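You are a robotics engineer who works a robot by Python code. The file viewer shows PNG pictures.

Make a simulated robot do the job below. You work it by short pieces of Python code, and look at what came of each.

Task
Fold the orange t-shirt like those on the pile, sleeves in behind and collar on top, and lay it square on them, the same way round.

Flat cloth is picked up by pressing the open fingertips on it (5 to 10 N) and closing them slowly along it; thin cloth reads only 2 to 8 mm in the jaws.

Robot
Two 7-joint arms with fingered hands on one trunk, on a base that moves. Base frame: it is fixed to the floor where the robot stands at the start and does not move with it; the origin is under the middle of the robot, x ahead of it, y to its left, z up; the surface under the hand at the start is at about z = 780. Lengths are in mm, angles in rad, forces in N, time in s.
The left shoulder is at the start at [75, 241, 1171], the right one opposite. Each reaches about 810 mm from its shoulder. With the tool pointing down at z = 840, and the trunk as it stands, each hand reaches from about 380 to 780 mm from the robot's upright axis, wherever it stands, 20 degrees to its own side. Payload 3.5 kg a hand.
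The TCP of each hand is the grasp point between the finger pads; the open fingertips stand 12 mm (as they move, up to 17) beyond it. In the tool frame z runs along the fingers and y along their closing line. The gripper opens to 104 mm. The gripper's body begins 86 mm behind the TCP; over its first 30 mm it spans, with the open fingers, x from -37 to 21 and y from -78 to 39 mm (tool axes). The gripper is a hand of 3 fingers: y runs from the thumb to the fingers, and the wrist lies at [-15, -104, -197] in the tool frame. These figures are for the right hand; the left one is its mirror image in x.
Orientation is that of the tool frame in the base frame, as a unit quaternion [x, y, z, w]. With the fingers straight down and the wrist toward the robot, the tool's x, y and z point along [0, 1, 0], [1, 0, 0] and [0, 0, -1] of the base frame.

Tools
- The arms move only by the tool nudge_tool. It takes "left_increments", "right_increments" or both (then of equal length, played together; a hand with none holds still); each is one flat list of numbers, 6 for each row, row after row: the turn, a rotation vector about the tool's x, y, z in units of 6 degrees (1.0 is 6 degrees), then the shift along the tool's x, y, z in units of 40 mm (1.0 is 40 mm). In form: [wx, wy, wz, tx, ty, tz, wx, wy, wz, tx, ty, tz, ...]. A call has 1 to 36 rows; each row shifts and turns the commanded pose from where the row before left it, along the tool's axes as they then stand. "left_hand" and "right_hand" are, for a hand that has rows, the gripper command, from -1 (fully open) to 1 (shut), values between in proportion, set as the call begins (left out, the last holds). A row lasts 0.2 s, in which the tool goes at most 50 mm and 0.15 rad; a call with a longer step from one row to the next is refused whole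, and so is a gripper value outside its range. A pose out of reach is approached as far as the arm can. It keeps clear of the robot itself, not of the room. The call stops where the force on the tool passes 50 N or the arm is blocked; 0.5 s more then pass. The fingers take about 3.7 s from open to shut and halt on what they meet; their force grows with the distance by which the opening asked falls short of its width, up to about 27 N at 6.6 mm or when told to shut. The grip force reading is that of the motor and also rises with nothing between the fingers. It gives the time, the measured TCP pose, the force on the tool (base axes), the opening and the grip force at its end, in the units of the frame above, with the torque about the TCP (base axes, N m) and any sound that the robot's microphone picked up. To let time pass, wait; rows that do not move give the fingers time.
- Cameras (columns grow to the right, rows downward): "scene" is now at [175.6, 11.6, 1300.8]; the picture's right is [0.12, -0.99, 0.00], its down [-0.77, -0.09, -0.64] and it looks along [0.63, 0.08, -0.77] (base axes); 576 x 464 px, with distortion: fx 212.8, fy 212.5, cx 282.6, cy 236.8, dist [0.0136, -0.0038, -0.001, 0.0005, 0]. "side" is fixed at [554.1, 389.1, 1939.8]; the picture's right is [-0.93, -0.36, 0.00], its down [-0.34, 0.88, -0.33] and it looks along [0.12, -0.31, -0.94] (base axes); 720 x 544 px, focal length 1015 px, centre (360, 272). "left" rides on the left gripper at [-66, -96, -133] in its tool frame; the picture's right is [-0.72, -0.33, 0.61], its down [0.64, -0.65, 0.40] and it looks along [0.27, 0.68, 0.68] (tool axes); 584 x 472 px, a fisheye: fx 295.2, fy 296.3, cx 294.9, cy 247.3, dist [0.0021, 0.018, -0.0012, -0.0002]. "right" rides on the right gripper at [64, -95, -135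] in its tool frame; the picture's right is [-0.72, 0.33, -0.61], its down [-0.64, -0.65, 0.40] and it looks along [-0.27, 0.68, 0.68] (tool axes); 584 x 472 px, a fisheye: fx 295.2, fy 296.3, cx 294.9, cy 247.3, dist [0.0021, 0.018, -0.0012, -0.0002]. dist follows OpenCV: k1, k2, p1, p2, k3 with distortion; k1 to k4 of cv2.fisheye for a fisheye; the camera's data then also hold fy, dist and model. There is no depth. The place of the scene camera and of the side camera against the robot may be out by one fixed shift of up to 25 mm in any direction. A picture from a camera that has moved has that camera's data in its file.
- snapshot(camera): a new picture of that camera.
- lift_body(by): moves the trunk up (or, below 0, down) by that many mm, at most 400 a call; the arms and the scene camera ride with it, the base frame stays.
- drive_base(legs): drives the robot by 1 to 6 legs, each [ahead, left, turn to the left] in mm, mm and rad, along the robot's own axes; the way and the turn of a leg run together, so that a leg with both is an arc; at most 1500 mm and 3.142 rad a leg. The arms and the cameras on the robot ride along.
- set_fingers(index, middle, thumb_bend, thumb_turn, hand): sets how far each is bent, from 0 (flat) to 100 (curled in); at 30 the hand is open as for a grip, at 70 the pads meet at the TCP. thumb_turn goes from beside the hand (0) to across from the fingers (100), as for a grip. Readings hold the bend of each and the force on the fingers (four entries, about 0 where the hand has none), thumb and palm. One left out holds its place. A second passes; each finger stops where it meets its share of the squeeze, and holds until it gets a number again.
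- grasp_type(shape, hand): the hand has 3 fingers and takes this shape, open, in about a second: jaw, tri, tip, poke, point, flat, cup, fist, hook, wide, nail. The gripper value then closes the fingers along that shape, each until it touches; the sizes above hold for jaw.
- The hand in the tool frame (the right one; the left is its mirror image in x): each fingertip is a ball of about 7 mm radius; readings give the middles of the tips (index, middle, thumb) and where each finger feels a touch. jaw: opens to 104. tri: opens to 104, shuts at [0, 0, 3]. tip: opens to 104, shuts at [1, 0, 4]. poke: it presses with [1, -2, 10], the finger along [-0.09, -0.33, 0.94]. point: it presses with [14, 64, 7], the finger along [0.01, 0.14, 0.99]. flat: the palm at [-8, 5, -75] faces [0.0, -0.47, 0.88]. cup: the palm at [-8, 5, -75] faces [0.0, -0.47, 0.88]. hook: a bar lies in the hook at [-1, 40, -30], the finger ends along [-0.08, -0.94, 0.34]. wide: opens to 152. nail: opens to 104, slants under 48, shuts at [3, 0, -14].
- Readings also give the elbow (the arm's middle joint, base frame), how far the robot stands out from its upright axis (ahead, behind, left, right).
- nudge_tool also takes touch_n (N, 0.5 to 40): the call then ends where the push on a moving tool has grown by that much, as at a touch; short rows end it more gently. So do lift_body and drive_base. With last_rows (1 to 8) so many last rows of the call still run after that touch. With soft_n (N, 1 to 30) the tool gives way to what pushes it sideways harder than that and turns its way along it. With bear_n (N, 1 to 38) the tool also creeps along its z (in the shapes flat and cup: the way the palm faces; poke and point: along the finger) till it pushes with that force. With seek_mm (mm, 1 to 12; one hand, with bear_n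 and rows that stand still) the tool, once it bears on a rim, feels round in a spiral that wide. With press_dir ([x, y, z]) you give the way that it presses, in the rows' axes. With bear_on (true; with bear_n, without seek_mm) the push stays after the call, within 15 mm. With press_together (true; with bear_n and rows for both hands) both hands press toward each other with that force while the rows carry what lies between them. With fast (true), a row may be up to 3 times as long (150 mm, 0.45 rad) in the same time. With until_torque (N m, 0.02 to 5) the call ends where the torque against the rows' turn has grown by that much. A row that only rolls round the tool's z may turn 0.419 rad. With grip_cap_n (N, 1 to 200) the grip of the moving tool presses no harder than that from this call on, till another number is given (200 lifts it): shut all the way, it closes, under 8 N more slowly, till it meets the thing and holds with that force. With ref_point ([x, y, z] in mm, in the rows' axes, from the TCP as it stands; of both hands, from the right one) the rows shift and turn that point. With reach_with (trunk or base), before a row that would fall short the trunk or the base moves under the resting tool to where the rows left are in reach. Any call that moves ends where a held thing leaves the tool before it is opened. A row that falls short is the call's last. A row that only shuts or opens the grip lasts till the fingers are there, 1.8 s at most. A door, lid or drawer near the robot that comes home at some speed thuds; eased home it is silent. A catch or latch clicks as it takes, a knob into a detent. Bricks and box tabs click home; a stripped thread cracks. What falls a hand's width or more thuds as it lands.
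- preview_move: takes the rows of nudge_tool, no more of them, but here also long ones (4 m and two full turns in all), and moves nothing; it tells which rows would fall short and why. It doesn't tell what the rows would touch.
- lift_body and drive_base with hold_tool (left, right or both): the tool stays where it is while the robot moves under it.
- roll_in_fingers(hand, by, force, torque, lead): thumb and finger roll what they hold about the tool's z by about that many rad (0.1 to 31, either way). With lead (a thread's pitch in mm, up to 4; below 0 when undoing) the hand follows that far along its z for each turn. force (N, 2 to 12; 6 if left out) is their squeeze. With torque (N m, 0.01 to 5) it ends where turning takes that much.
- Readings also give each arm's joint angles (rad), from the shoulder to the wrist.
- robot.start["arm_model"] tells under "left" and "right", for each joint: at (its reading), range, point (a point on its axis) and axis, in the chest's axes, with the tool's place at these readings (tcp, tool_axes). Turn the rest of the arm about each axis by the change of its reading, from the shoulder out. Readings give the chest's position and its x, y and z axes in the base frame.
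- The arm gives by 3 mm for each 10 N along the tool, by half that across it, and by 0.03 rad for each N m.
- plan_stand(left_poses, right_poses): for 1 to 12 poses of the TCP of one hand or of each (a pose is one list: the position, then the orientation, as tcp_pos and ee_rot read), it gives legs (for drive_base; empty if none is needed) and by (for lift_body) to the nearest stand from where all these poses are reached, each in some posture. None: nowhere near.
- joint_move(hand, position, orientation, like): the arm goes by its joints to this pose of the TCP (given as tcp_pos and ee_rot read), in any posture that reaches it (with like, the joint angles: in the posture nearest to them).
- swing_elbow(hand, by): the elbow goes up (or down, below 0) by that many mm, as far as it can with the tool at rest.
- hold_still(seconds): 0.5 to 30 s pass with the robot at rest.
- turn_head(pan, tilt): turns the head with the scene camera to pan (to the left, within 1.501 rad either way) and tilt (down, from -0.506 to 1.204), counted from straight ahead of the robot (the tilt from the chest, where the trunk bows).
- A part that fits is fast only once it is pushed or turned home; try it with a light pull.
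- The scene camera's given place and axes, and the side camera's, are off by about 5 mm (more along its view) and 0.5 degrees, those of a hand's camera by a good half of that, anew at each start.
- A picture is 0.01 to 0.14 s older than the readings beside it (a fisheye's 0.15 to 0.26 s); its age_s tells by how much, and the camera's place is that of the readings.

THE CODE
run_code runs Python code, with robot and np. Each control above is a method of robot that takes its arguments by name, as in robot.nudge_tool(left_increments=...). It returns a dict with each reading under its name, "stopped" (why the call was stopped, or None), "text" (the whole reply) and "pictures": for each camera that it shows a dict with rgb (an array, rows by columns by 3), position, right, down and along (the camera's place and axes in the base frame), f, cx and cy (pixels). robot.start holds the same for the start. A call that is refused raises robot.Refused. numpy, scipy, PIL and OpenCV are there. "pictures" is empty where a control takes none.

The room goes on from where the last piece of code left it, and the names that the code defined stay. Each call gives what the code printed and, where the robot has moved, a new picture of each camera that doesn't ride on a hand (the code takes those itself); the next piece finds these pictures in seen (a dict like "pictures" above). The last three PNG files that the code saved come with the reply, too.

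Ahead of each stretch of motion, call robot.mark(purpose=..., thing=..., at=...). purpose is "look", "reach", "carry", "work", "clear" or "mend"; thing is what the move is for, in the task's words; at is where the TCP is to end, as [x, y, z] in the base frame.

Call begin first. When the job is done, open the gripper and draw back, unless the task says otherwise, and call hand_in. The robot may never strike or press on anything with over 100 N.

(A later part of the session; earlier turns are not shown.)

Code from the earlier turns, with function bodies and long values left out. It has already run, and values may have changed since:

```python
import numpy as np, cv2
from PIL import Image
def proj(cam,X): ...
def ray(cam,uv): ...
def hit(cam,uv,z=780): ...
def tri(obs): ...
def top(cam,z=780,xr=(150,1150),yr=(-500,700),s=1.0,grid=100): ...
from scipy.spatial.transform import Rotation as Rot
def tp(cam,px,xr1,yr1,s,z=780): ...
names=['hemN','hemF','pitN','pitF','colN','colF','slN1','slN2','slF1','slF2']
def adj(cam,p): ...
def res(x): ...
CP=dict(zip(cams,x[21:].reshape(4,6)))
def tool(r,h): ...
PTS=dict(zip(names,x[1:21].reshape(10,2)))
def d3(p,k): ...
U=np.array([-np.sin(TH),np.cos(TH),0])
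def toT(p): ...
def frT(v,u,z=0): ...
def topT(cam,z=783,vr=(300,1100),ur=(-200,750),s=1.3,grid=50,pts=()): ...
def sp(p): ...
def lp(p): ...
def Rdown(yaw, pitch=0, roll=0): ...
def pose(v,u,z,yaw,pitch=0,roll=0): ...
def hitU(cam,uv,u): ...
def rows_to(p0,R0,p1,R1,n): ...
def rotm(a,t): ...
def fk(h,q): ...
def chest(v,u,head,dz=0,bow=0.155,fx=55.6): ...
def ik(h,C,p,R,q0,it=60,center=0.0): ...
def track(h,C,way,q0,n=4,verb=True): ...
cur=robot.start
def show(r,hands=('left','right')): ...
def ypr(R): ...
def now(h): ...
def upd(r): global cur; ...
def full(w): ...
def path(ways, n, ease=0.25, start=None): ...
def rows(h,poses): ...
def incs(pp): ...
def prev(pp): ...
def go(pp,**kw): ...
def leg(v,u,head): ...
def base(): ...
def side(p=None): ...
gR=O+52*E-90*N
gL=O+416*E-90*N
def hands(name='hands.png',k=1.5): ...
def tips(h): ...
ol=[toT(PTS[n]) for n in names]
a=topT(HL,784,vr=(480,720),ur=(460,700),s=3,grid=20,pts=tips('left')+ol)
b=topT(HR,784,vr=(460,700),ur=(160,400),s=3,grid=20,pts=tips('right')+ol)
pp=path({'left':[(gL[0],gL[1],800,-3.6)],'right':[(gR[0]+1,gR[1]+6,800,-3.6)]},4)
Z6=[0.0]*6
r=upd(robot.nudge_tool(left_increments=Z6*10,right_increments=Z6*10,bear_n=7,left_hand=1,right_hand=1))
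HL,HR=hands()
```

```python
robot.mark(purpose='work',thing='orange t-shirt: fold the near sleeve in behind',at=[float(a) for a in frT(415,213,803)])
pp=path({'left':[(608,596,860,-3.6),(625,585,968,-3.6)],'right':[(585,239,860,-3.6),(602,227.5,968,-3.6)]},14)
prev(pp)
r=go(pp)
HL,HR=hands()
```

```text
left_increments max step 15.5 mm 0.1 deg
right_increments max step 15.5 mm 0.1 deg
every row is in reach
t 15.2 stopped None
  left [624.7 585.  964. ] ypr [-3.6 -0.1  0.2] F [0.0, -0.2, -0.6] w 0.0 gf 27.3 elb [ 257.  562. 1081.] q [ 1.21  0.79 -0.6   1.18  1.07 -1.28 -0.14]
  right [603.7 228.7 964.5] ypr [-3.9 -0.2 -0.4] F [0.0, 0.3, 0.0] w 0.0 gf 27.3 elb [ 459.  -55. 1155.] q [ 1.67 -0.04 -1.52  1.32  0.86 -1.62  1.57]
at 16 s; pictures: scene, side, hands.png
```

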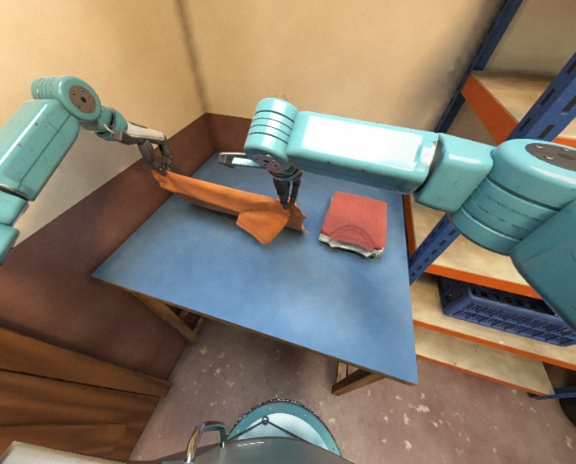

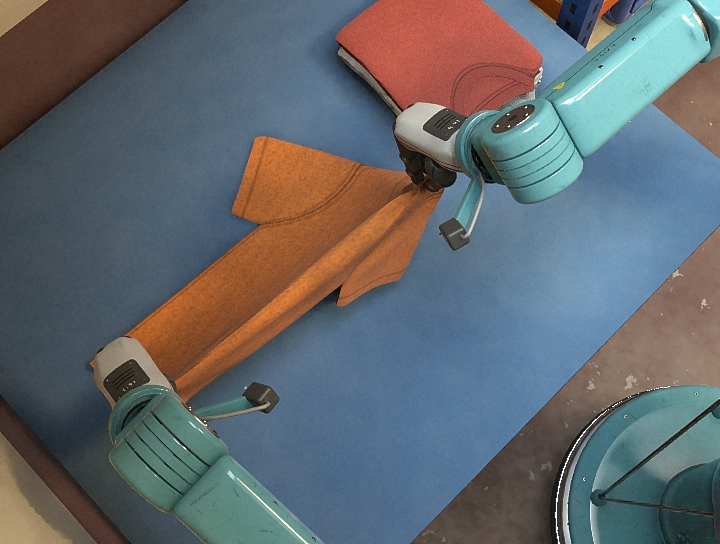

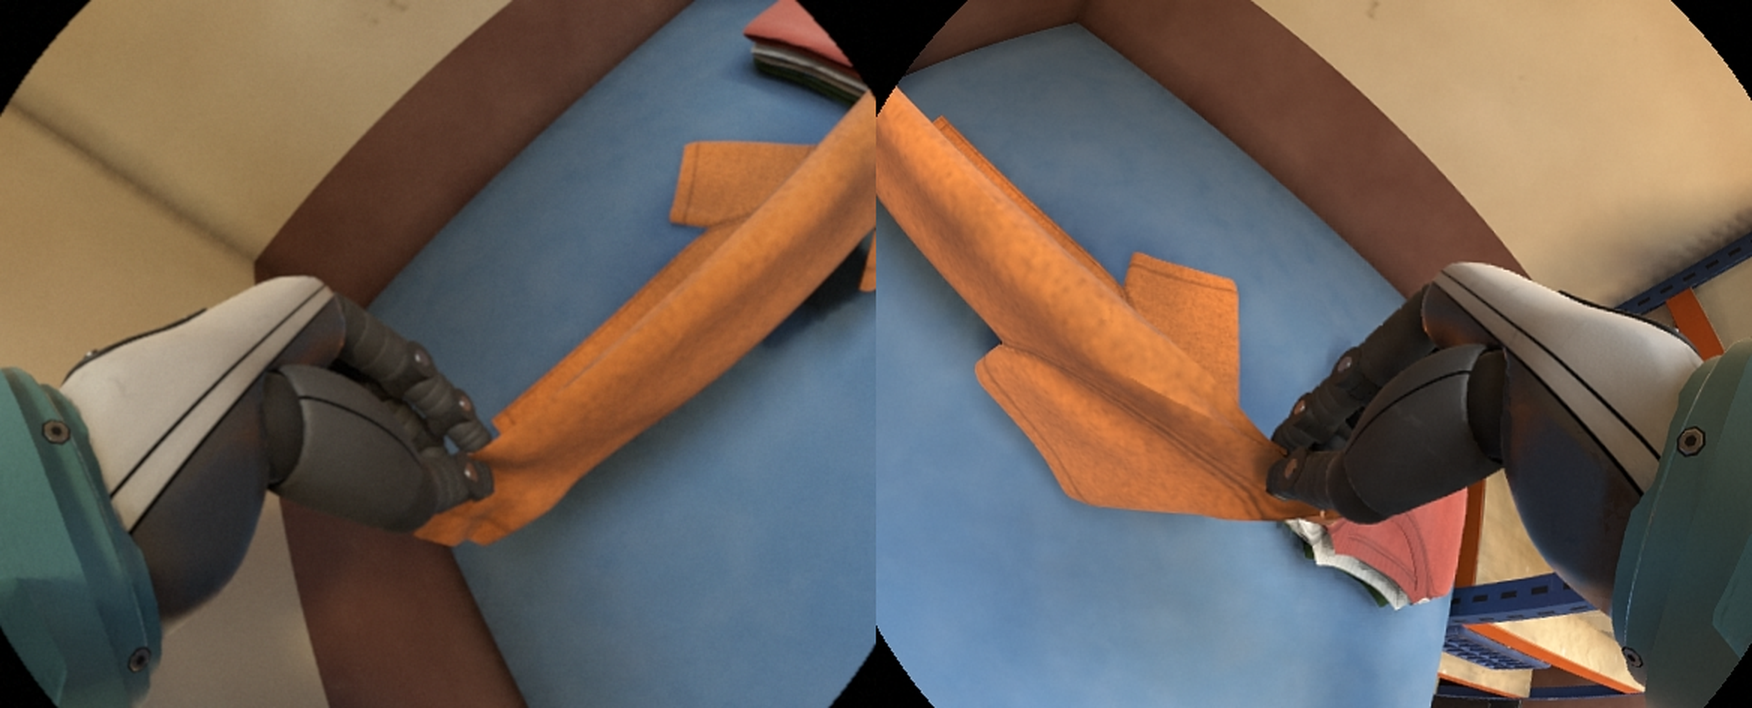

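```python
S=side();SCp=robot.snapshot(camera='scene')['pictures']['scene']
def scene(p=None):
    p=p if p is not None else robot.snapshot(camera='scene')['pictures']['scene']
    dh=cur['robot x, y, heading'][2]-0.007;Rz=Rot.from_rotvec([0,0,dh]).as_matrix()
    return adj(p,np.r_[Rz@CP['scene'][:3],Rz@CP['scene'][3:]])
SC=scene(SCp)
def crop(cam,x0,y0,x1,y1,k): return cv2.resize(np.ascontiguousarray(cam['rgb'][y0:y1,x0:x1]),None,fx=k,fy=k,interpolation=cv2.INTER_CUBIC)
Image.fromarray(crop(SC,130,140,330,270,7)).save('a.png')
Image.fromarray(crop(S,70,110,480,420,3.5)).save('b.png')
def hl(p): return d3(p,1.5)
def hr(p): return d3((p[0]-876,p[1]),1.5)
for n,o in dict(tip=[(S,(401,279)),(HR,hr((1075,499))),(SC,(266,244))],low=[(S,(339,306)),(HR,hr((977,372))),(SC,(236,223))],pit=[(S,(340,287)),(HR,hr((1002,345)))]).items():
    X,e=tri(o);print(n,toT(X).round(0),np.round(e,1))
for p in [(257,137),(232,212),(260,225)]: print(toT(hit(S,p,783)).round(0))
```

```text
tip [573. 284. 814.] [5.3 4.8 4.7]
low [584. 370. 867.] [1.9 2.6 1.1]
pit [590. 360. 903.] [2.4 2.4]
[833. 271. 783.]
[780. 362. 783.]
[743. 349. 783.]
at 16 s; pictures: a.png, b.png
```

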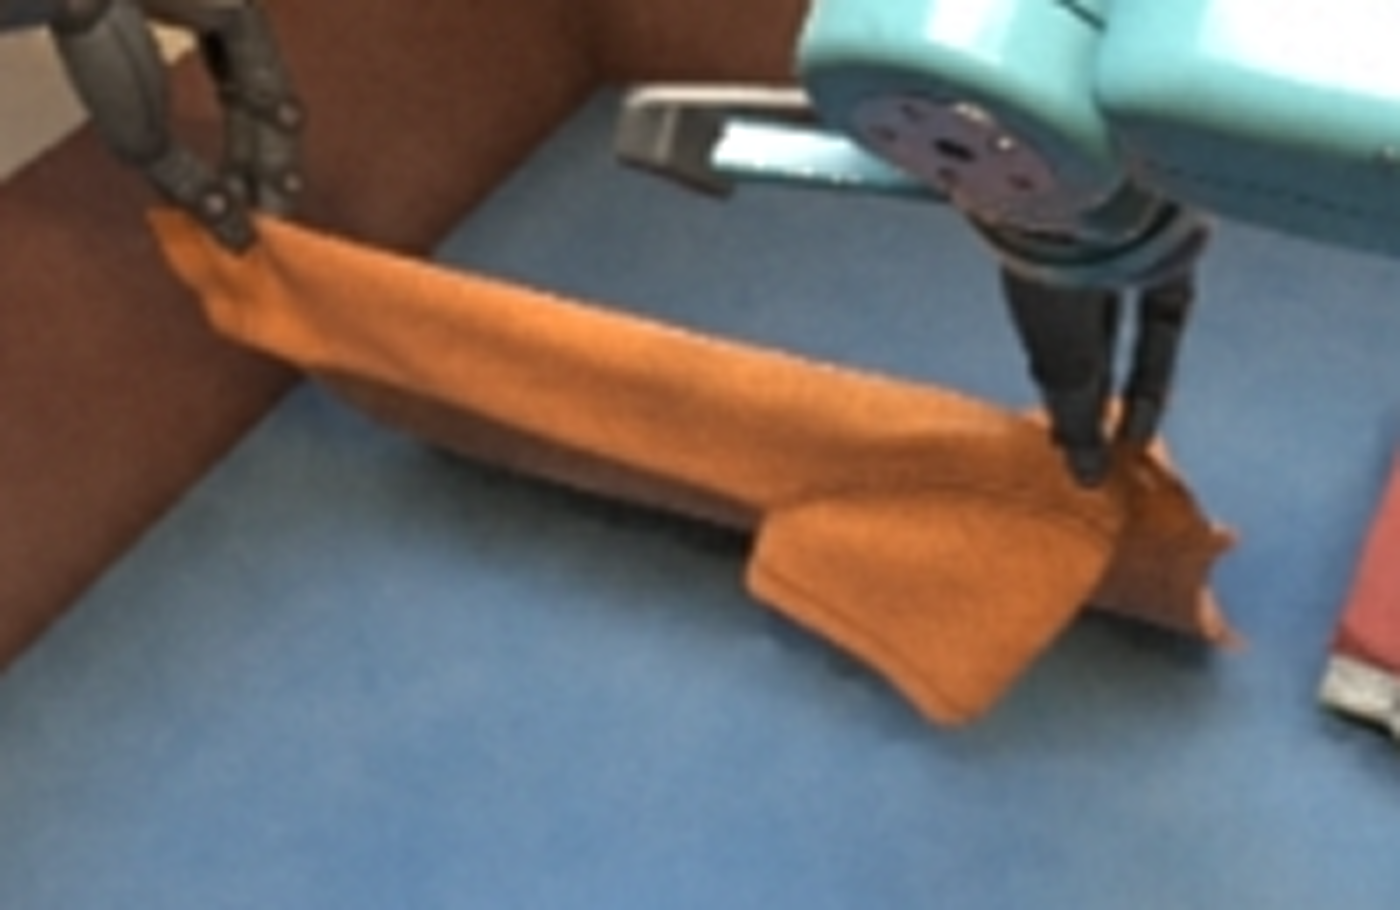

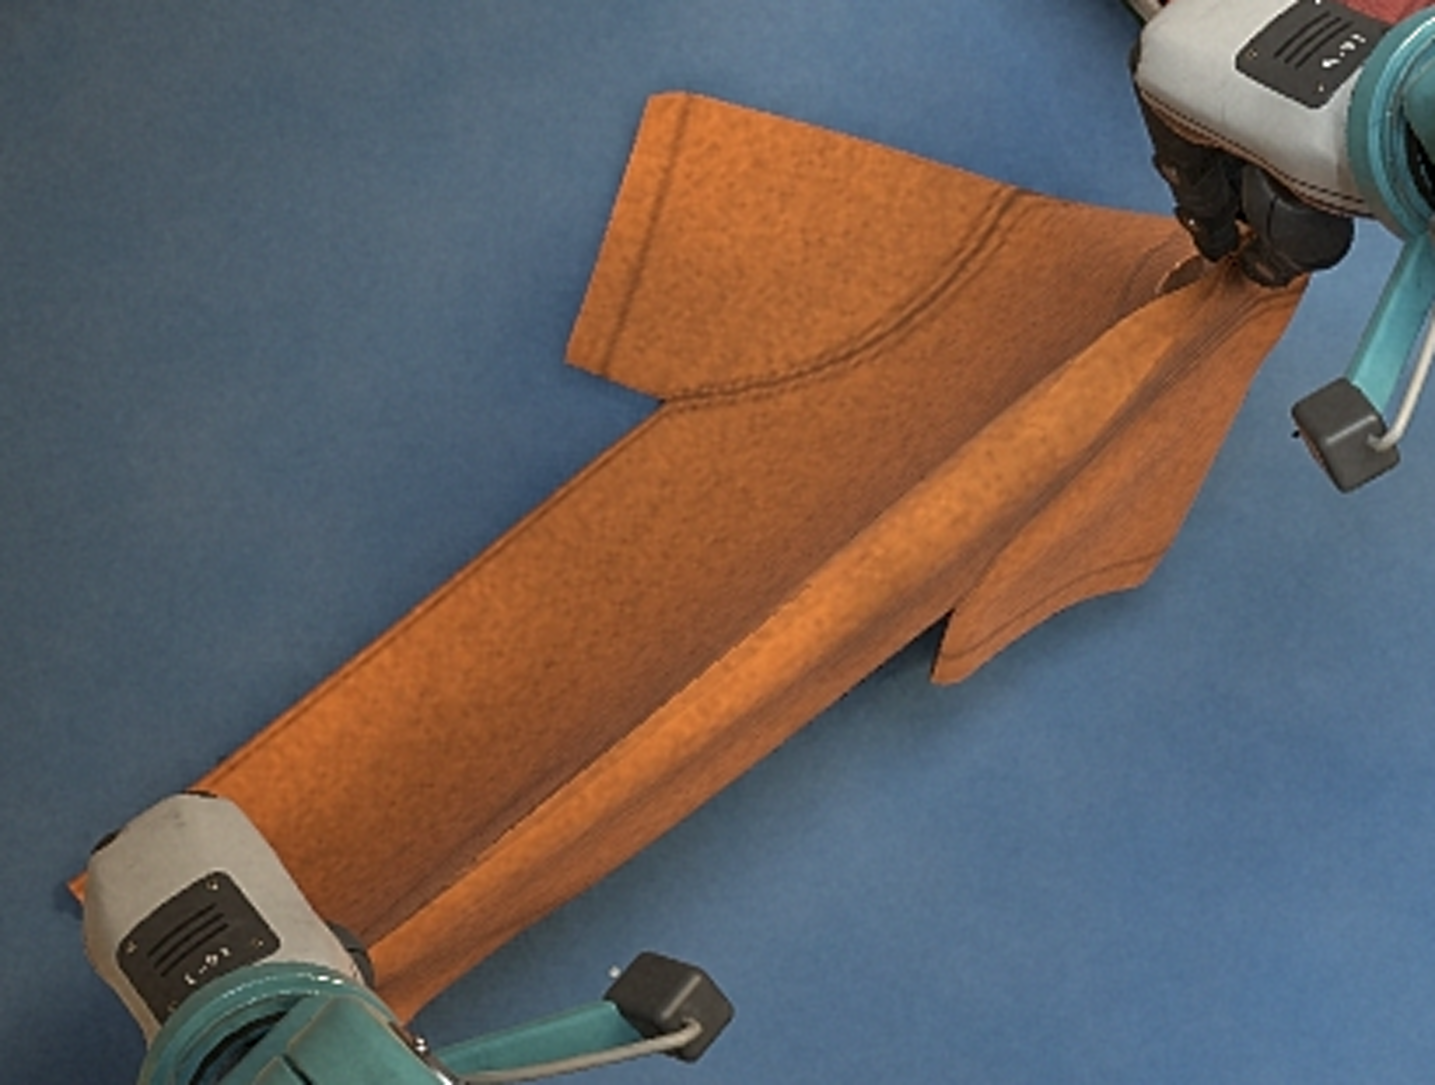

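```python
def Cnow(): return np.array(cur['chest position']),np.array(cur['chest axes']).T
def predict(pp,every=3):
    C=Cnow()
    for h,w in pp.items():
        q=np.array(cur[h+'_joint angles'])
        for i,a in enumerate(w):
            q,e,er,pts=ik(h,C,frT(*a[:3]),Rdown(*a[3:]),q)
            if i%every==every-1 or i==len(w)-1:
                s_,el,wr=pts[1],pts[3],pts[5];ax=(wr-s_)/np.linalg.norm(wr-s_);c=s_+ax*((el-s_)@ax);rad=np.linalg.norm(el-c);k=np.sqrt(1-(ax@U)**2)
                print(h[0],a.round(0),'e%.0f'%e,'elb',toT(el).round(0),'u range %.0f %.0f'%(c@U-rad*k,c@U+rad*k),'q4,6,7',q[[3,5,6]].round(2))
dl=np.array([22.5,357.0])
wr_=[(590,225,942,-3.6,3),(540,219,915,-3.6,8),(480,213,862,-3.6,15),(430,210,826,-3.6,20),(402,209,805,-3.6,22)]
pp=path({'right':wr_,'left':[(w[0]+dl[0],w[1]+dl[1])+w[2:] for w in wr_]},22)
prev(pp);predict(pp)
for p in [(170,385),(160,400),(120,450),(0,325),(0,350)]: print(p,toT(hit(SC,p,0)).round(0),toT(hitU(SC,p,700)).round(0))
```

```text
right_increments max step 15.1 mm 1.3 deg
left_increments max step 15.3 mm 1.3 deg
right hand would fall short: row 22 (row 22: the arm would meet the robot's body; short by 3.0 mm and 0.0 rad; the last pose is in reach with the trunk moved by 50.0 mm; with reach_with the robot looks for a place from which the rows are in reach)
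r [595. 226. 948.  -4.   2.  -0.] e0 elb [ 460.  -61. 1145.] u range -61 154 q4,6,7 [ 1.4  -1.62  1.64]
r [563. 221. 927.  -4.   6.   0.] e0 elb [ 460.  -64. 1132.] u range -65 156 q4,6,7 [ 1.56 -1.69  1.79]
r [526. 217. 904.  -4.  10.   0.] e0 elb [ 456.  -59. 1116.] u range -64 154 q4,6,7 [ 1.69 -1.78  1.93]
r [494. 214. 875.  -4.  13.   0.] e0 elb [ 447.  -47. 1095.] u range -62 151 q4,6,7 [ 1.75 -1.86  2.06]
r [461. 212. 848.  -4.  17.   0.] e0 elb [ 434.  -31. 1073.] u range -62 150 q4,6,7 [ 1.77 -1.95  2.17]
r [426. 210. 823.  -4.  20.   0.] e0 elb [ 418.    2. 1078.] u range -65 151 q4,6,7 [ 1.76 -1.98  2.38]
r [405. 209. 807.  -4.  22.   0.] e0 elb [ 404.   24. 1081.] u range -68 153 q4,6,7 [ 1.74 -1.98  2.51]
r [402. 209. 805.  -4.  22.   0.] e0 elb [ 402.   27. 1080.] u range -68 153 q4,6,7 [ 1.73 -1.98  2.52]
l [617. 583. 948.  -4.   2.   0.] e0 elb [ 239.  569. 1068.] u range 350 597 q4,6,7 [ 1.26 -1.21 -0.11]
l [586. 579. 927.  -4.   6.   0.] e0 elb [ 190.  587. 1052.] u range 332 614 q4,6,7 [ 1.48 -1.09 -0.02]
l [549. 574. 904.  -4.  10.   0.] e0 elb [ 136.  602. 1053.] u range 320 625 q4,6,7 [ 1.67 -0.9   0.06]
l [517. 571. 875.  -4.  13.   0.] e0 elb [  92.  611. 1064.] u range 316 629 q4,6,7 [ 1.78 -0.66  0.14]
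l [483. 569. 848.  -4.  17.   0.] e0 elb [  59.  615. 1083.] u range 314 630 q4,6,7 [ 1.86 -0.4   0.3 ]
l [448. 567. 823.  -4.  20.   0.] e0 elb [  25.  609. 1079.] u range 313 630 q4,6,7 [ 1.9  -0.24  0.42]
l [427. 566. 807.  -4.  22.   0.] e0 elb [   5.  600. 1070.] u range 313 630 q4,6,7 [ 1.91 -0.17  0.4 ]
l [424. 566. 805.  -4.  22.   0.] e0 elb [   2.  599. 1069.] u range 313 630 q4,6,7 [ 1.91 -0.16  0.4 ]
(170, 385) [172. 692.   0.] [172. 700. -18.]
(160, 400) [108. 701.   0.] [108. 700.   3.]
(120, 450) [-87. 755.   0.] [-59. 700. 115.]
(0, 325) [ 132. 1812.    0.] [197. 700. 858.]
(0, 350) [  38. 1669.    0.] [159. 700. 817.]
at 16 s; pictures: scene, side
```

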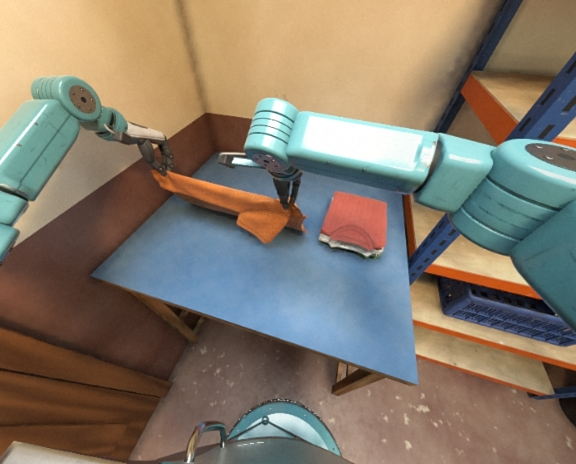

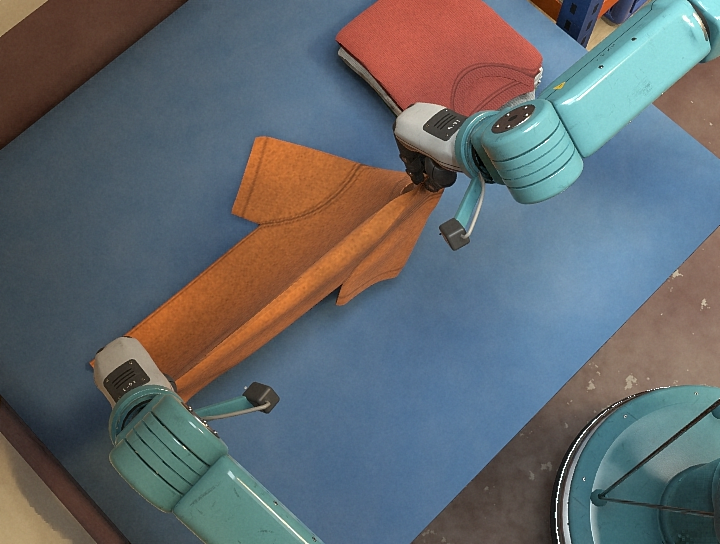

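```python
wr_=[(592,225,942,-3.6,2),(545,219,916,-3.6,6),(487,213,863,-3.6,10),(440,210,827,-3.6,13),(412,209,804,-3.6,14)]
pp=path({'right':wr_,'left':[(w[0]+dl[0],w[1]+dl[1])+w[2:] for w in wr_]},22)
prev(pp)
r=upd(robot.swing_elbow(hand='left',by=-55));show(r)
pa={h:w[:13] for h,w in pp.items()};pb={h:w[13:] for h,w in pp.items()}
r=go(pa);print(r['stands out'])
HL,HR=hands()
```

```text
right_increments max step 14.8 mm 1.1 deg
left_increments max step 15.1 mm 1.1 deg
every row is in reach
t 17.2 stopped None
  left [624.8 585.1 963.2] ypr [-3.7 -0.1  0.1] F [-0.2, -0.1, 0.0] w 0.0 gf 27.0 elb [ 301.  493. 1032.] q [ 1.09  0.43  0.08  1.17  0.52 -1.57 -0.42]
  right [603.6 229.  964.3] ypr [-3.9 -0.1 -0.4] F [0.6, 0.0, 0.4] w 0.0 gf 27.3 elb [ 459.  -55. 1155.] q [ 1.66 -0.04 -1.52  1.32  0.86 -1.62  1.57]
t 20.4 stopped None
  left [511.4 569.2 865.8] ypr [-3.4  9.7 -0.2] F [0.7, -0.3, 0.4] w 0.0 gf 26.4 elb [166. 463. 912.] q [ 0.42  0.37  0.4   1.77  0.68 -1.44 -0.48]
  right [488.6 212.4 865.8] ypr [-3.7  9.6  0. ] F [0.6, 1.1, 0.8] w 0.0 gf 27.3 elb [ 441.  -59. 1066.] q [ 1.38 -0.04 -1.7   1.75  0.47 -1.88  1.95]
[580.0, 240.0, 500.0, 300.0]
at 21 s; pictures: scene, side, hands.png
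```

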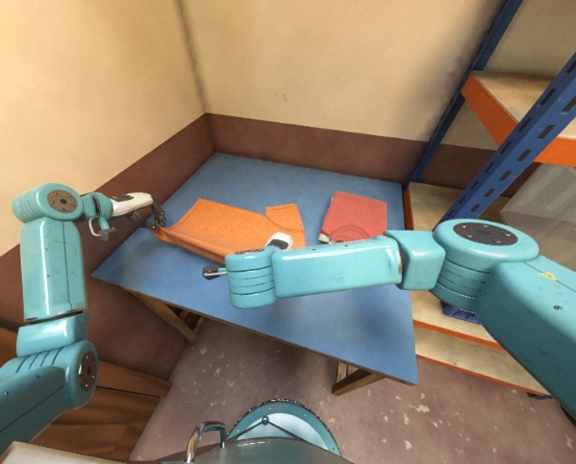

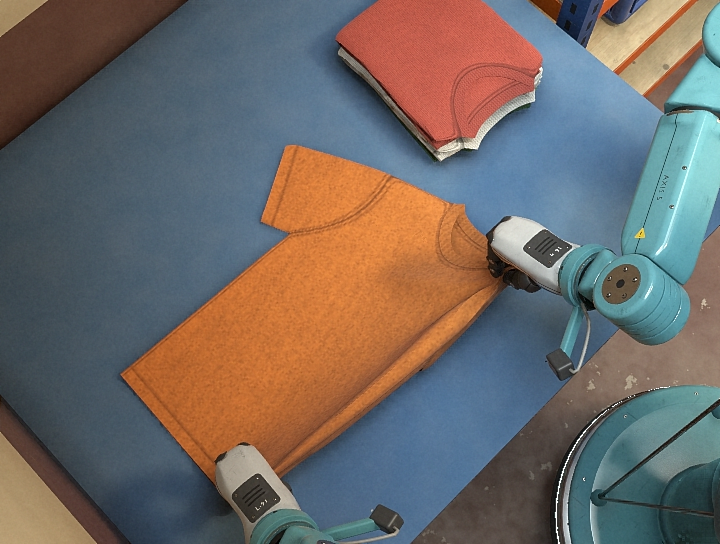

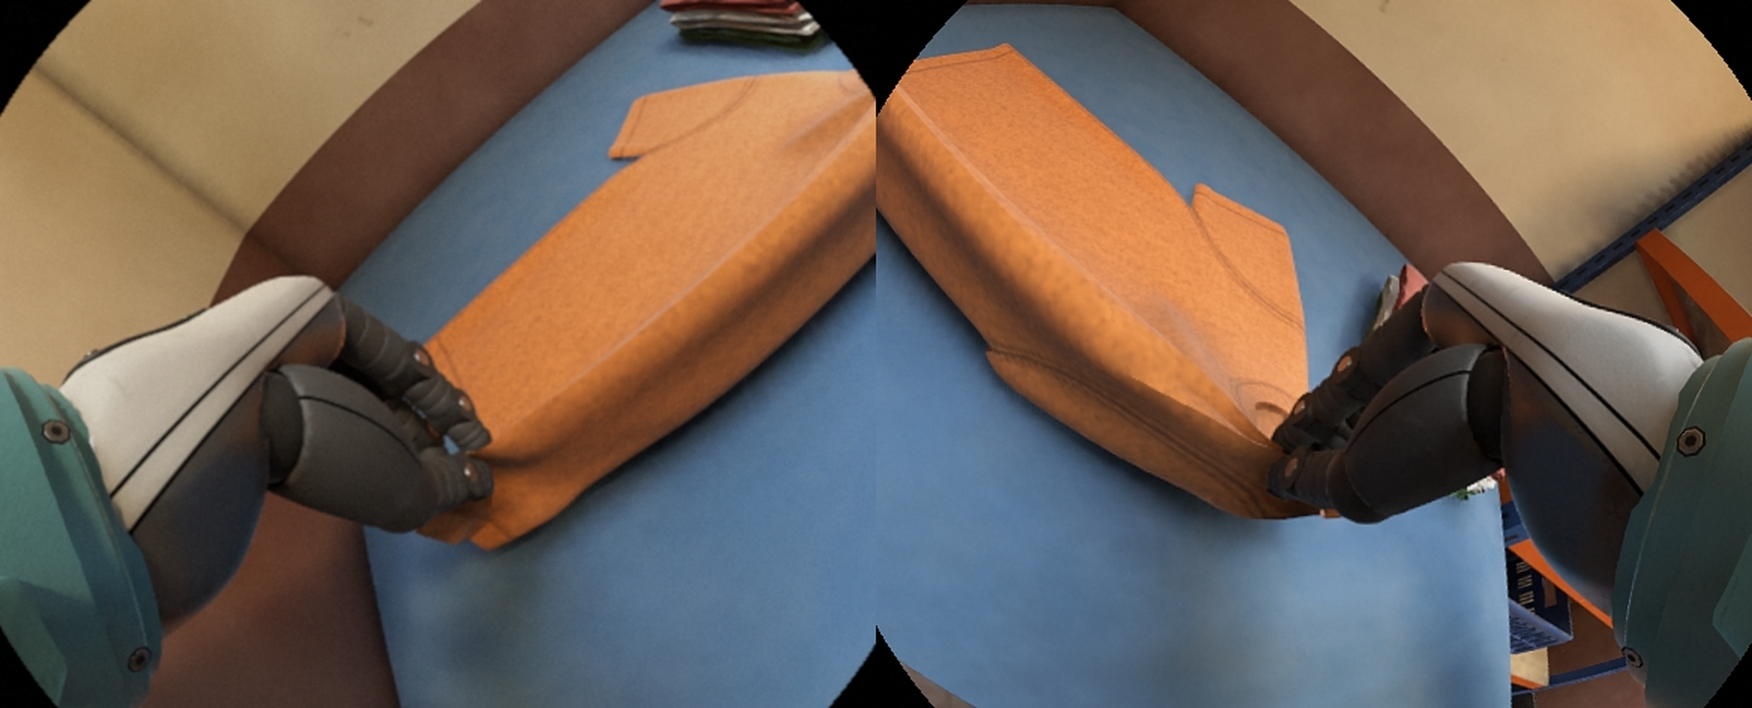

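```python
SC=scene();S=side()
a=crop(SC,130,195,230,265,10);b=crop(HL,250,270,400,390,5.833)
Image.fromarray(np.hstack([a,b[:700]])).save('a.png')
for p in [(325,365),(280,358),(365,345)]:
    print(p,[ (toT(hit(HL,p,z)).round(0).tolist(),proj(SC,hit(HL,p,z))[0].round(0).tolist()) for z in (800,820,840,860)])
```

```text
(325, 365) [([509.0, 602.0, 800.0], [158.0, 239.0]), ([496.0, 592.0, 820.0], [155.0, 238.0]), ([483.0, 582.0, 840.0], [151.0, 238.0]), ([470.0, 572.0, 860.0], [148.0, 238.0])]
(280, 358) [([543.0, 641.0, 800.0], [154.0, 228.0]), ([527.0, 627.0, 820.0], [152.0, 228.0]), ([510.0, 612.0, 840.0], [149.0, 229.0]), ([493.0, 598.0, 860.0], [145.0, 229.0])]
(365, 345) [([502.0, 566.0, 800.0], [167.0, 243.0]), ([490.0, 560.0, 820.0], [163.0, 243.0]), ([477.0, 554.0, 840.0], [159.0, 242.0]), ([465.0, 548.0, 860.0], [154.0, 241.0])]
at 24 s; pictures: a.png
```

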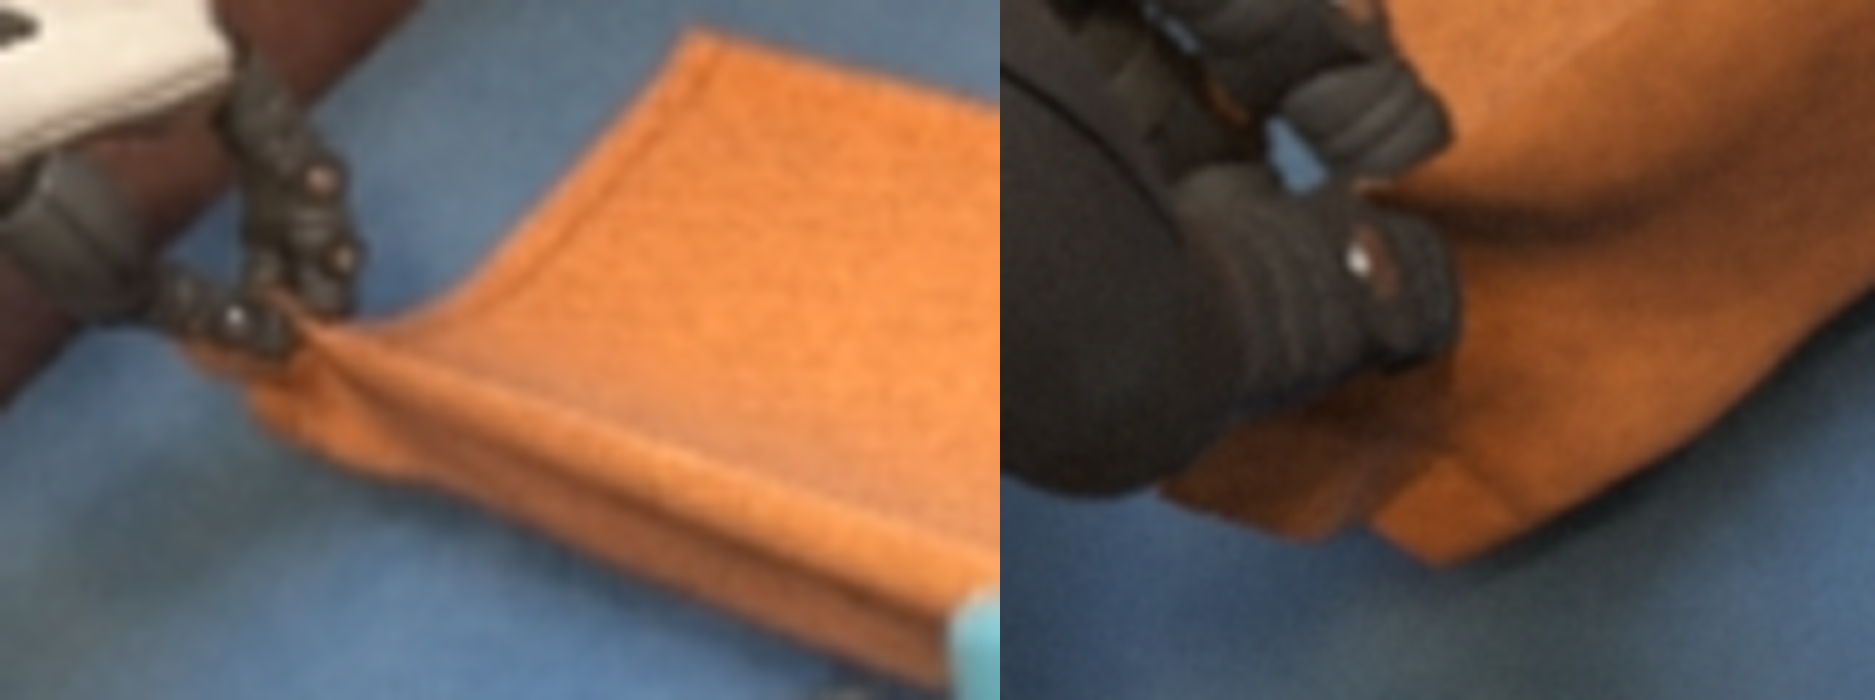

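```python
wr_=[(471,211,848,-3.6,12),(442,210,828,-3.6,14),(416,209,813,-3.6,15),(399,209,802,-3.6,15)]
pl=[14,20,23,24]
pp=path({'right':wr_,'left':[(w[0]+dl[0],w[1]+dl[1],w[2],w[3],p) for w,p in zip(wr_,pl)]},12)
prev(pp)
if 'every row is in reach' in robot.preview_move(**incs(pp))['text']:
    r=go(pp)
    HL,HR=hands()
```

```text
right_increments max step 11.3 mm 1.0 deg
left_increments max step 11.2 mm 2.1 deg
every row is in reach
t 30.4 stopped None
  left [422.2 566.4 801.4] ypr [-3.6 23.9  0.2] F [1.7, -0.2, 0.8] w 0.0 gf 27.5 elb [ 45. 408. 883.] q [-0.03  0.24  0.65  1.89  1.06 -1.09 -0.84]
  right [399.4 208.9 802. ] ypr [-3.3 14.9  0. ] F [0.4, 1.1, 1.4] w 0.0 gf 27.4 elb [ 408.  -16. 1035.] q [ 1.28 -0.21 -2.    1.77  0.4  -2.    2.27]
at 31 s; pictures: scene, side, hands.png
```

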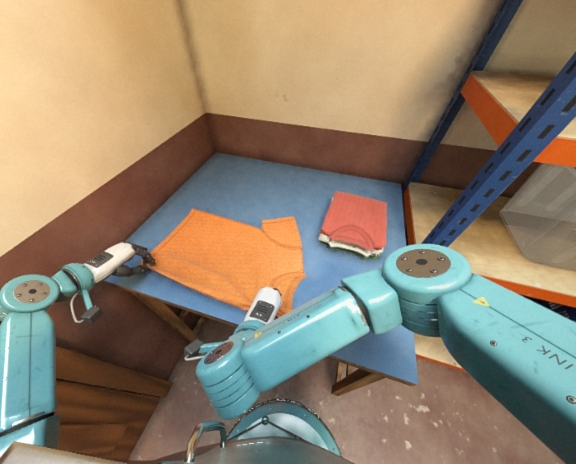

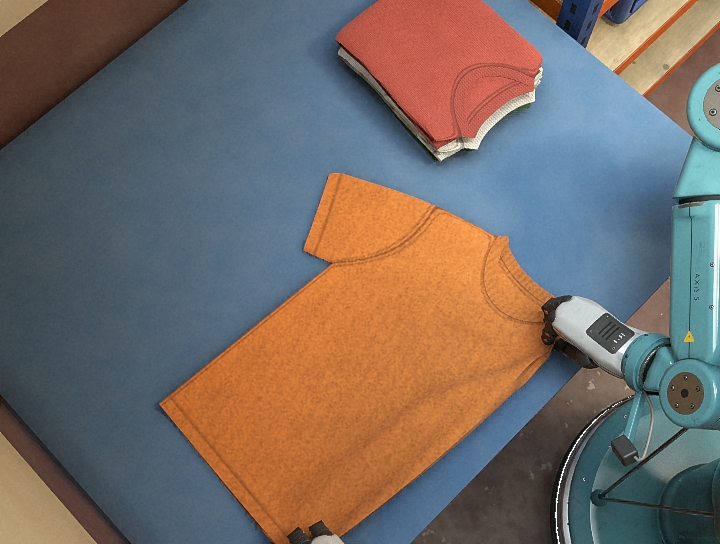

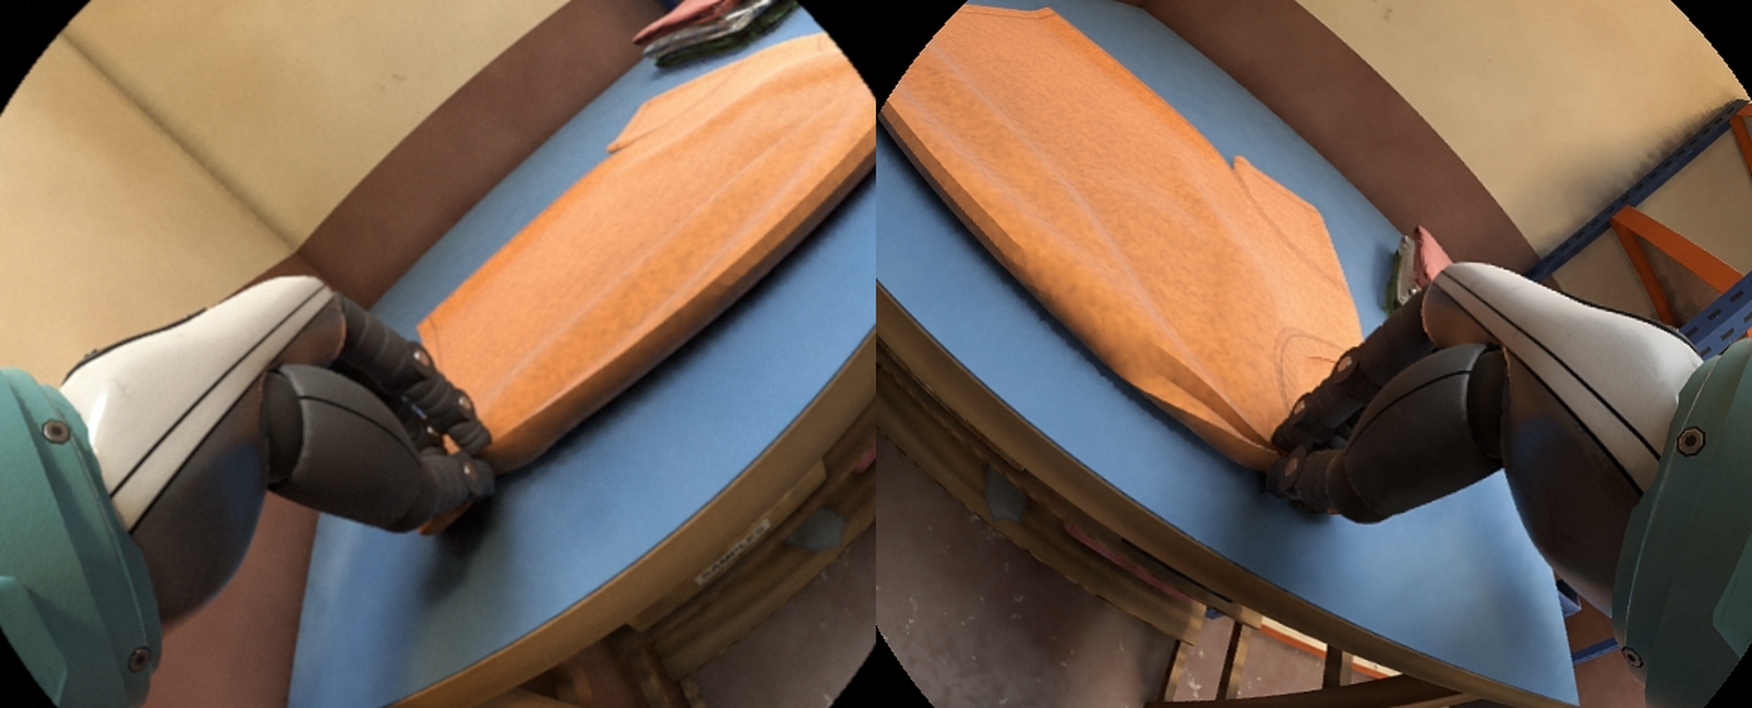

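```python
robot.mark(purpose='clear',thing='orange t-shirt',at=[float(a) for a in frT(410,209,850)])
l,rr=now('left'),now('right')
pp={'left':np.array([l+[-d,0,z,0,0,0] for d,z in [(0,0),(1,.5),(2,1),(3,2),(4,4)]]),'right':np.array([rr+[-d,0,z,0,0,0] for d,z in [(0,0),(1,.5),(2,1),(3,2),(3,4)]])}
r=go(pp,left_hand=0.5,right_hand=0.5)
robot.mark(purpose='reach',thing='orange t-shirt: far fold line',at=[float(a) for a in frT(573,200,795)])
pp=path({'left':[(421,566,835,-3.6,20),(460,563,868,-3.6,10),(540,560,868,-3.6,0)],'right':[(400,209,835,-3.6,12),(440,206,868,-3.6,6),(520,203,868,-3.6,0)]},10)
prev(pp)
r=go(pp,left_hand=0.13,right_hand=0.13)
HL,HR=hands();S=side()
Image.fromarray(topT(S,786,vr=(330,800),ur=(100,700),s=2.2,grid=20)).save('a.png')
```

```text
t 32.7 stopped None
  left [417.6 566.4 805.7] ypr [-3.7 23.8  0.2] F [1.6, 0.4, 0.1] w 26.2 gf 0.1 elb [ 41. 409. 883.] q [-0.04  0.24  0.66  1.92  1.06 -1.11 -0.83]
  right [395.8 209.  805.8] ypr [-3.2 14.8  0.1] F [-0.1, 1.3, 0.7] w 26.9 gf 0.1 elb [ 410.  -10. 1044.] q [ 1.31 -0.23 -2.01  1.78  0.45 -2.    2.31]
left_increments max step 22.0 mm 4.1 deg
right_increments max step 22.3 mm 2.4 deg
right hand would fall short: row 1, 2 (row 1: the arm would meet the robot's body; short by 8.0 mm and 0.017 rad; another posture of the arm reaches the last pose; with reach_with the robot looks for a place from which the rows are in reach)
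t 33.3 stopped None
  left [418.5 566.8 812.8] ypr [-3.6 23.3  0.1] F [1.1, 0.6, 0.2] w 42.5 gf 0.0 elb [ 42. 413. 884.] q [-0.03  0.25  0.66  1.93  1.05 -1.13 -0.79]
  right [396.1 208.8 805.9] ypr [-3.2 14.8  0.1] F [-0.3, 1.3, 0.2] w 42.5 gf 0.0 elb [ 410.  -10. 1044.] q [ 1.31 -0.23 -2.01  1.78  0.45 -2.01  2.31]
at 33 s; pictures: scene, side, hands.png, a.png
```

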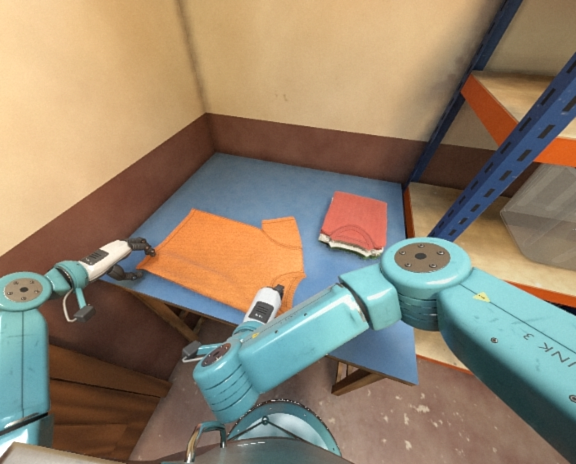

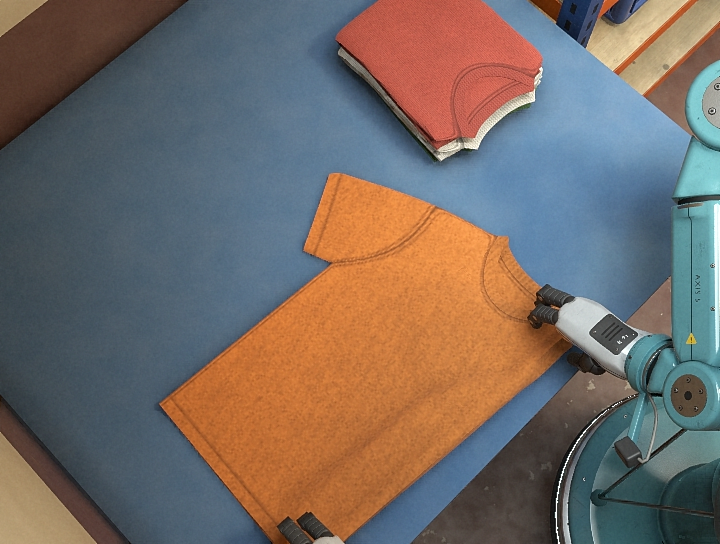

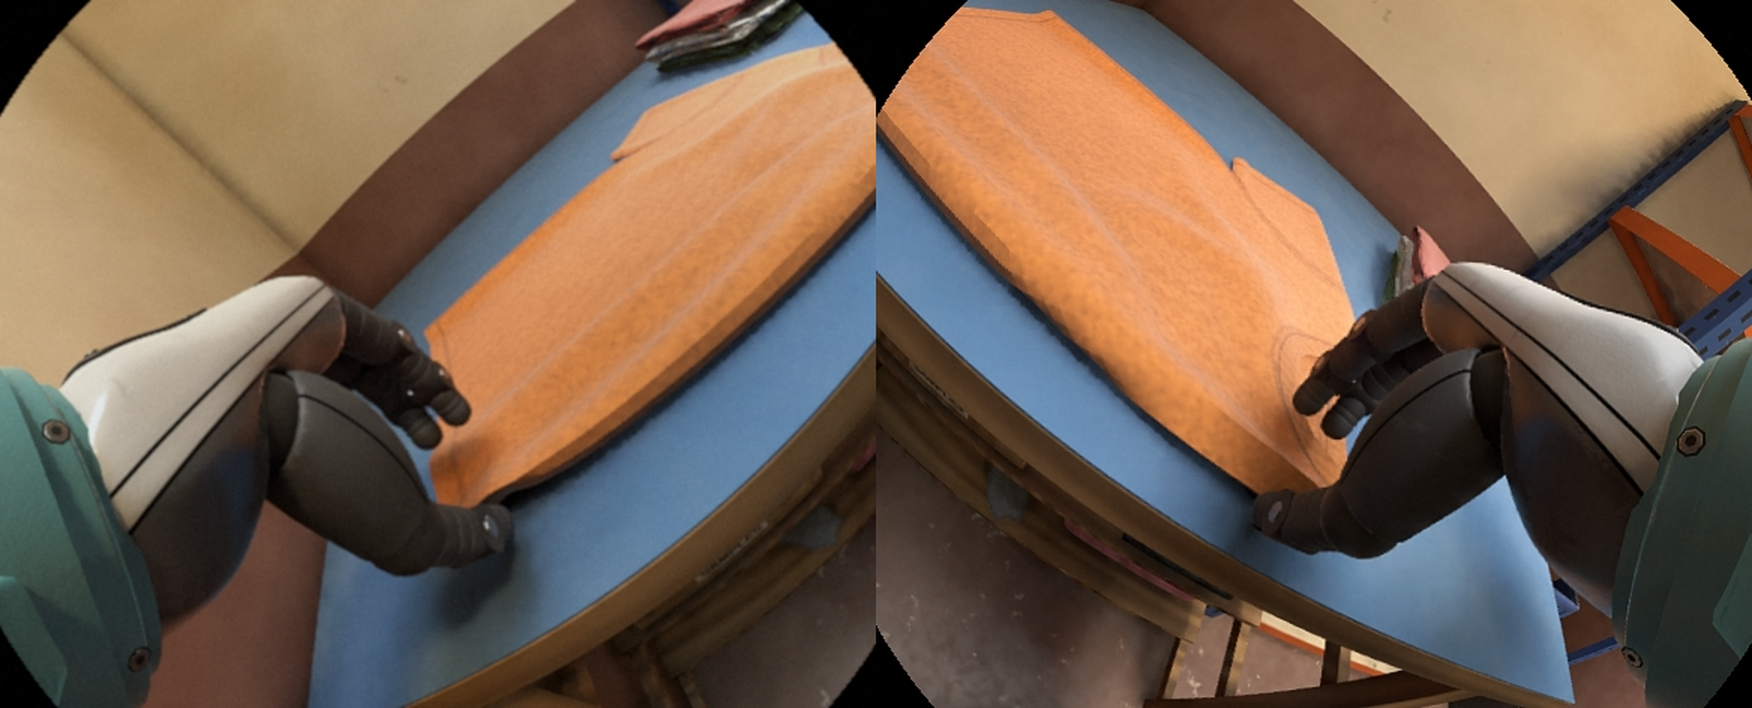

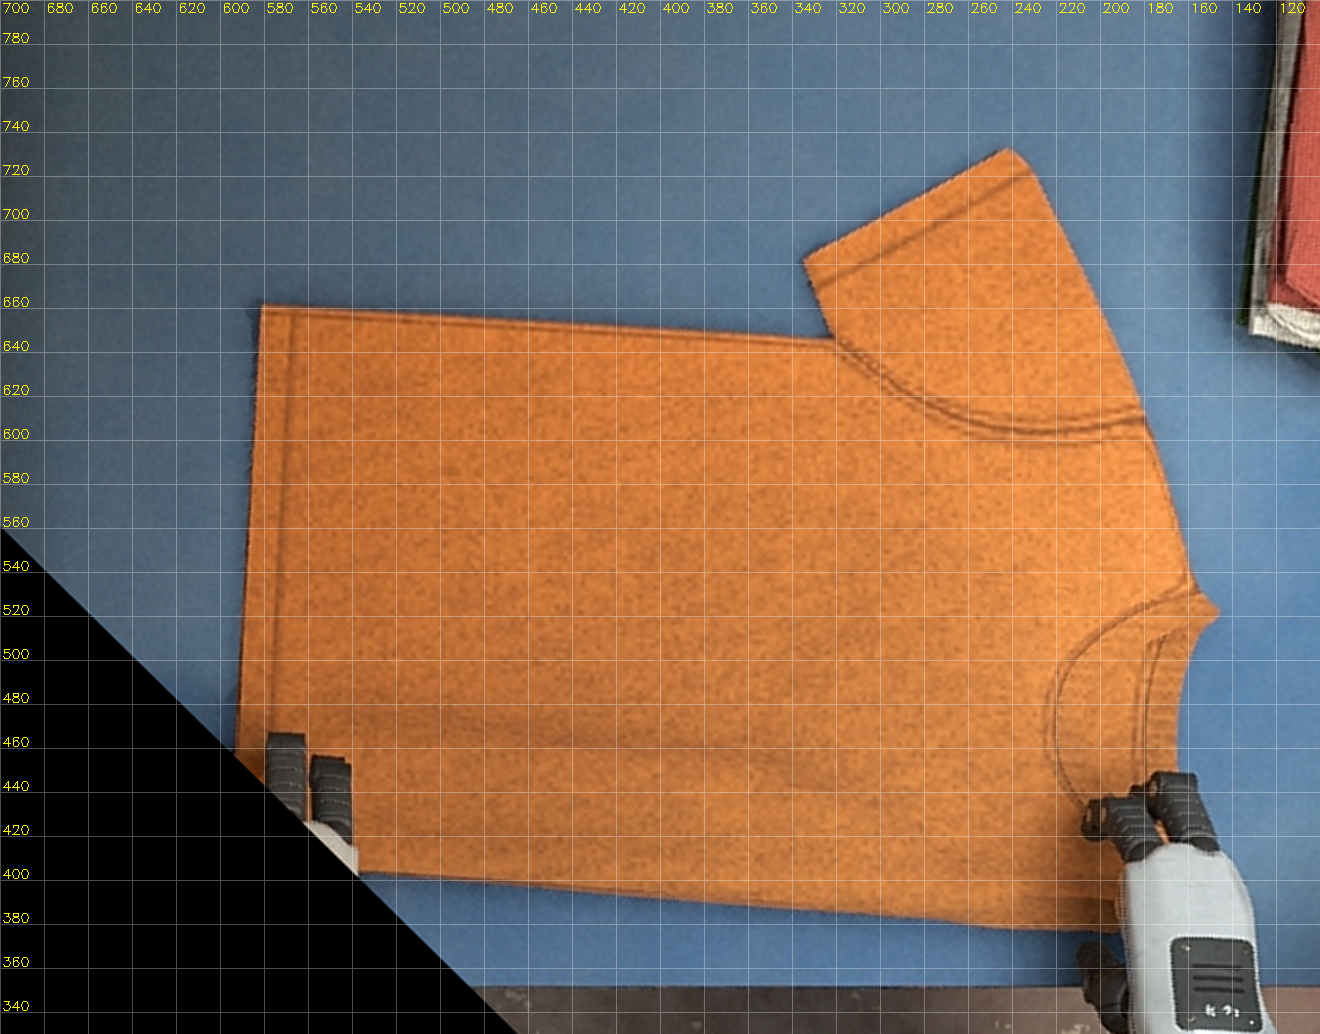

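```python
E=np.array([0.070,0.9975]);N=np.array([E[1],-E[0]]);O=np.array([522,146.])-54.5*N
gR=O+58*E+88*N;gL=O+414*E+88*N;print(gR,gL)
pp=path({'left':[(421,566,836,-4,15),(470,564,858,-4,6),(560,558,840,-4,0),(gL[0],gL[1],812,-4,0)],'right':[(400,209,830,-4,4),(448,206,855,-4,0),(535,202,840,-4,0),(gR[0],gR[1],812,-4,0)]},13)
prev(pp)
def ok(pp): return 'every row is in reach' in robot.preview_move(**incs(pp))['text']
robot.mark(purpose='reach',thing='orange t-shirt: far fold line',at=[float(a) for a in frT(*gR,794)])
if ok(pp):
    r=go(pp)
    HL,HR=hands();S=side()
    a=topT(HL,785,vr=(450,690),ur=(400,640),s=3,grid=20,pts=tips('left'))
    b=topT(HR,785,vr=(450,690),ur=(120,360),s=3,grid=20,pts=tips('right'))
    Image.fromarray(np.hstack([a,b])).save('chk.png')
```

```text
[559.47625 201.51   ] [584.39625 556.62   ]
left_increments max step 24.9 mm 3.9 deg
right_increments max step 25.0 mm 4.3 deg
every row is in reach
t 36.3 stopped None
  left [584.7 555.9 812.8] ypr [-4.2  0.1  0.1] F [-0.2, 0.2, 0.5] w 43.9 gf 0.1 elb [228. 477. 947.] q [ 0.68  0.42  0.08  1.33  0.59 -1.3  -0.41]
  right [560.  200.5 811.9] ypr [-4.2  0.3 -0.2] F [0.1, 0.7, 0.8] w 44.2 gf 0.1 elb [ 441.  -83. 1049.] q [ 1.31  0.04 -1.62  1.46  0.52 -1.57  1.73]
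at 36 s; pictures: scene, side, hands.png, chk.png
```

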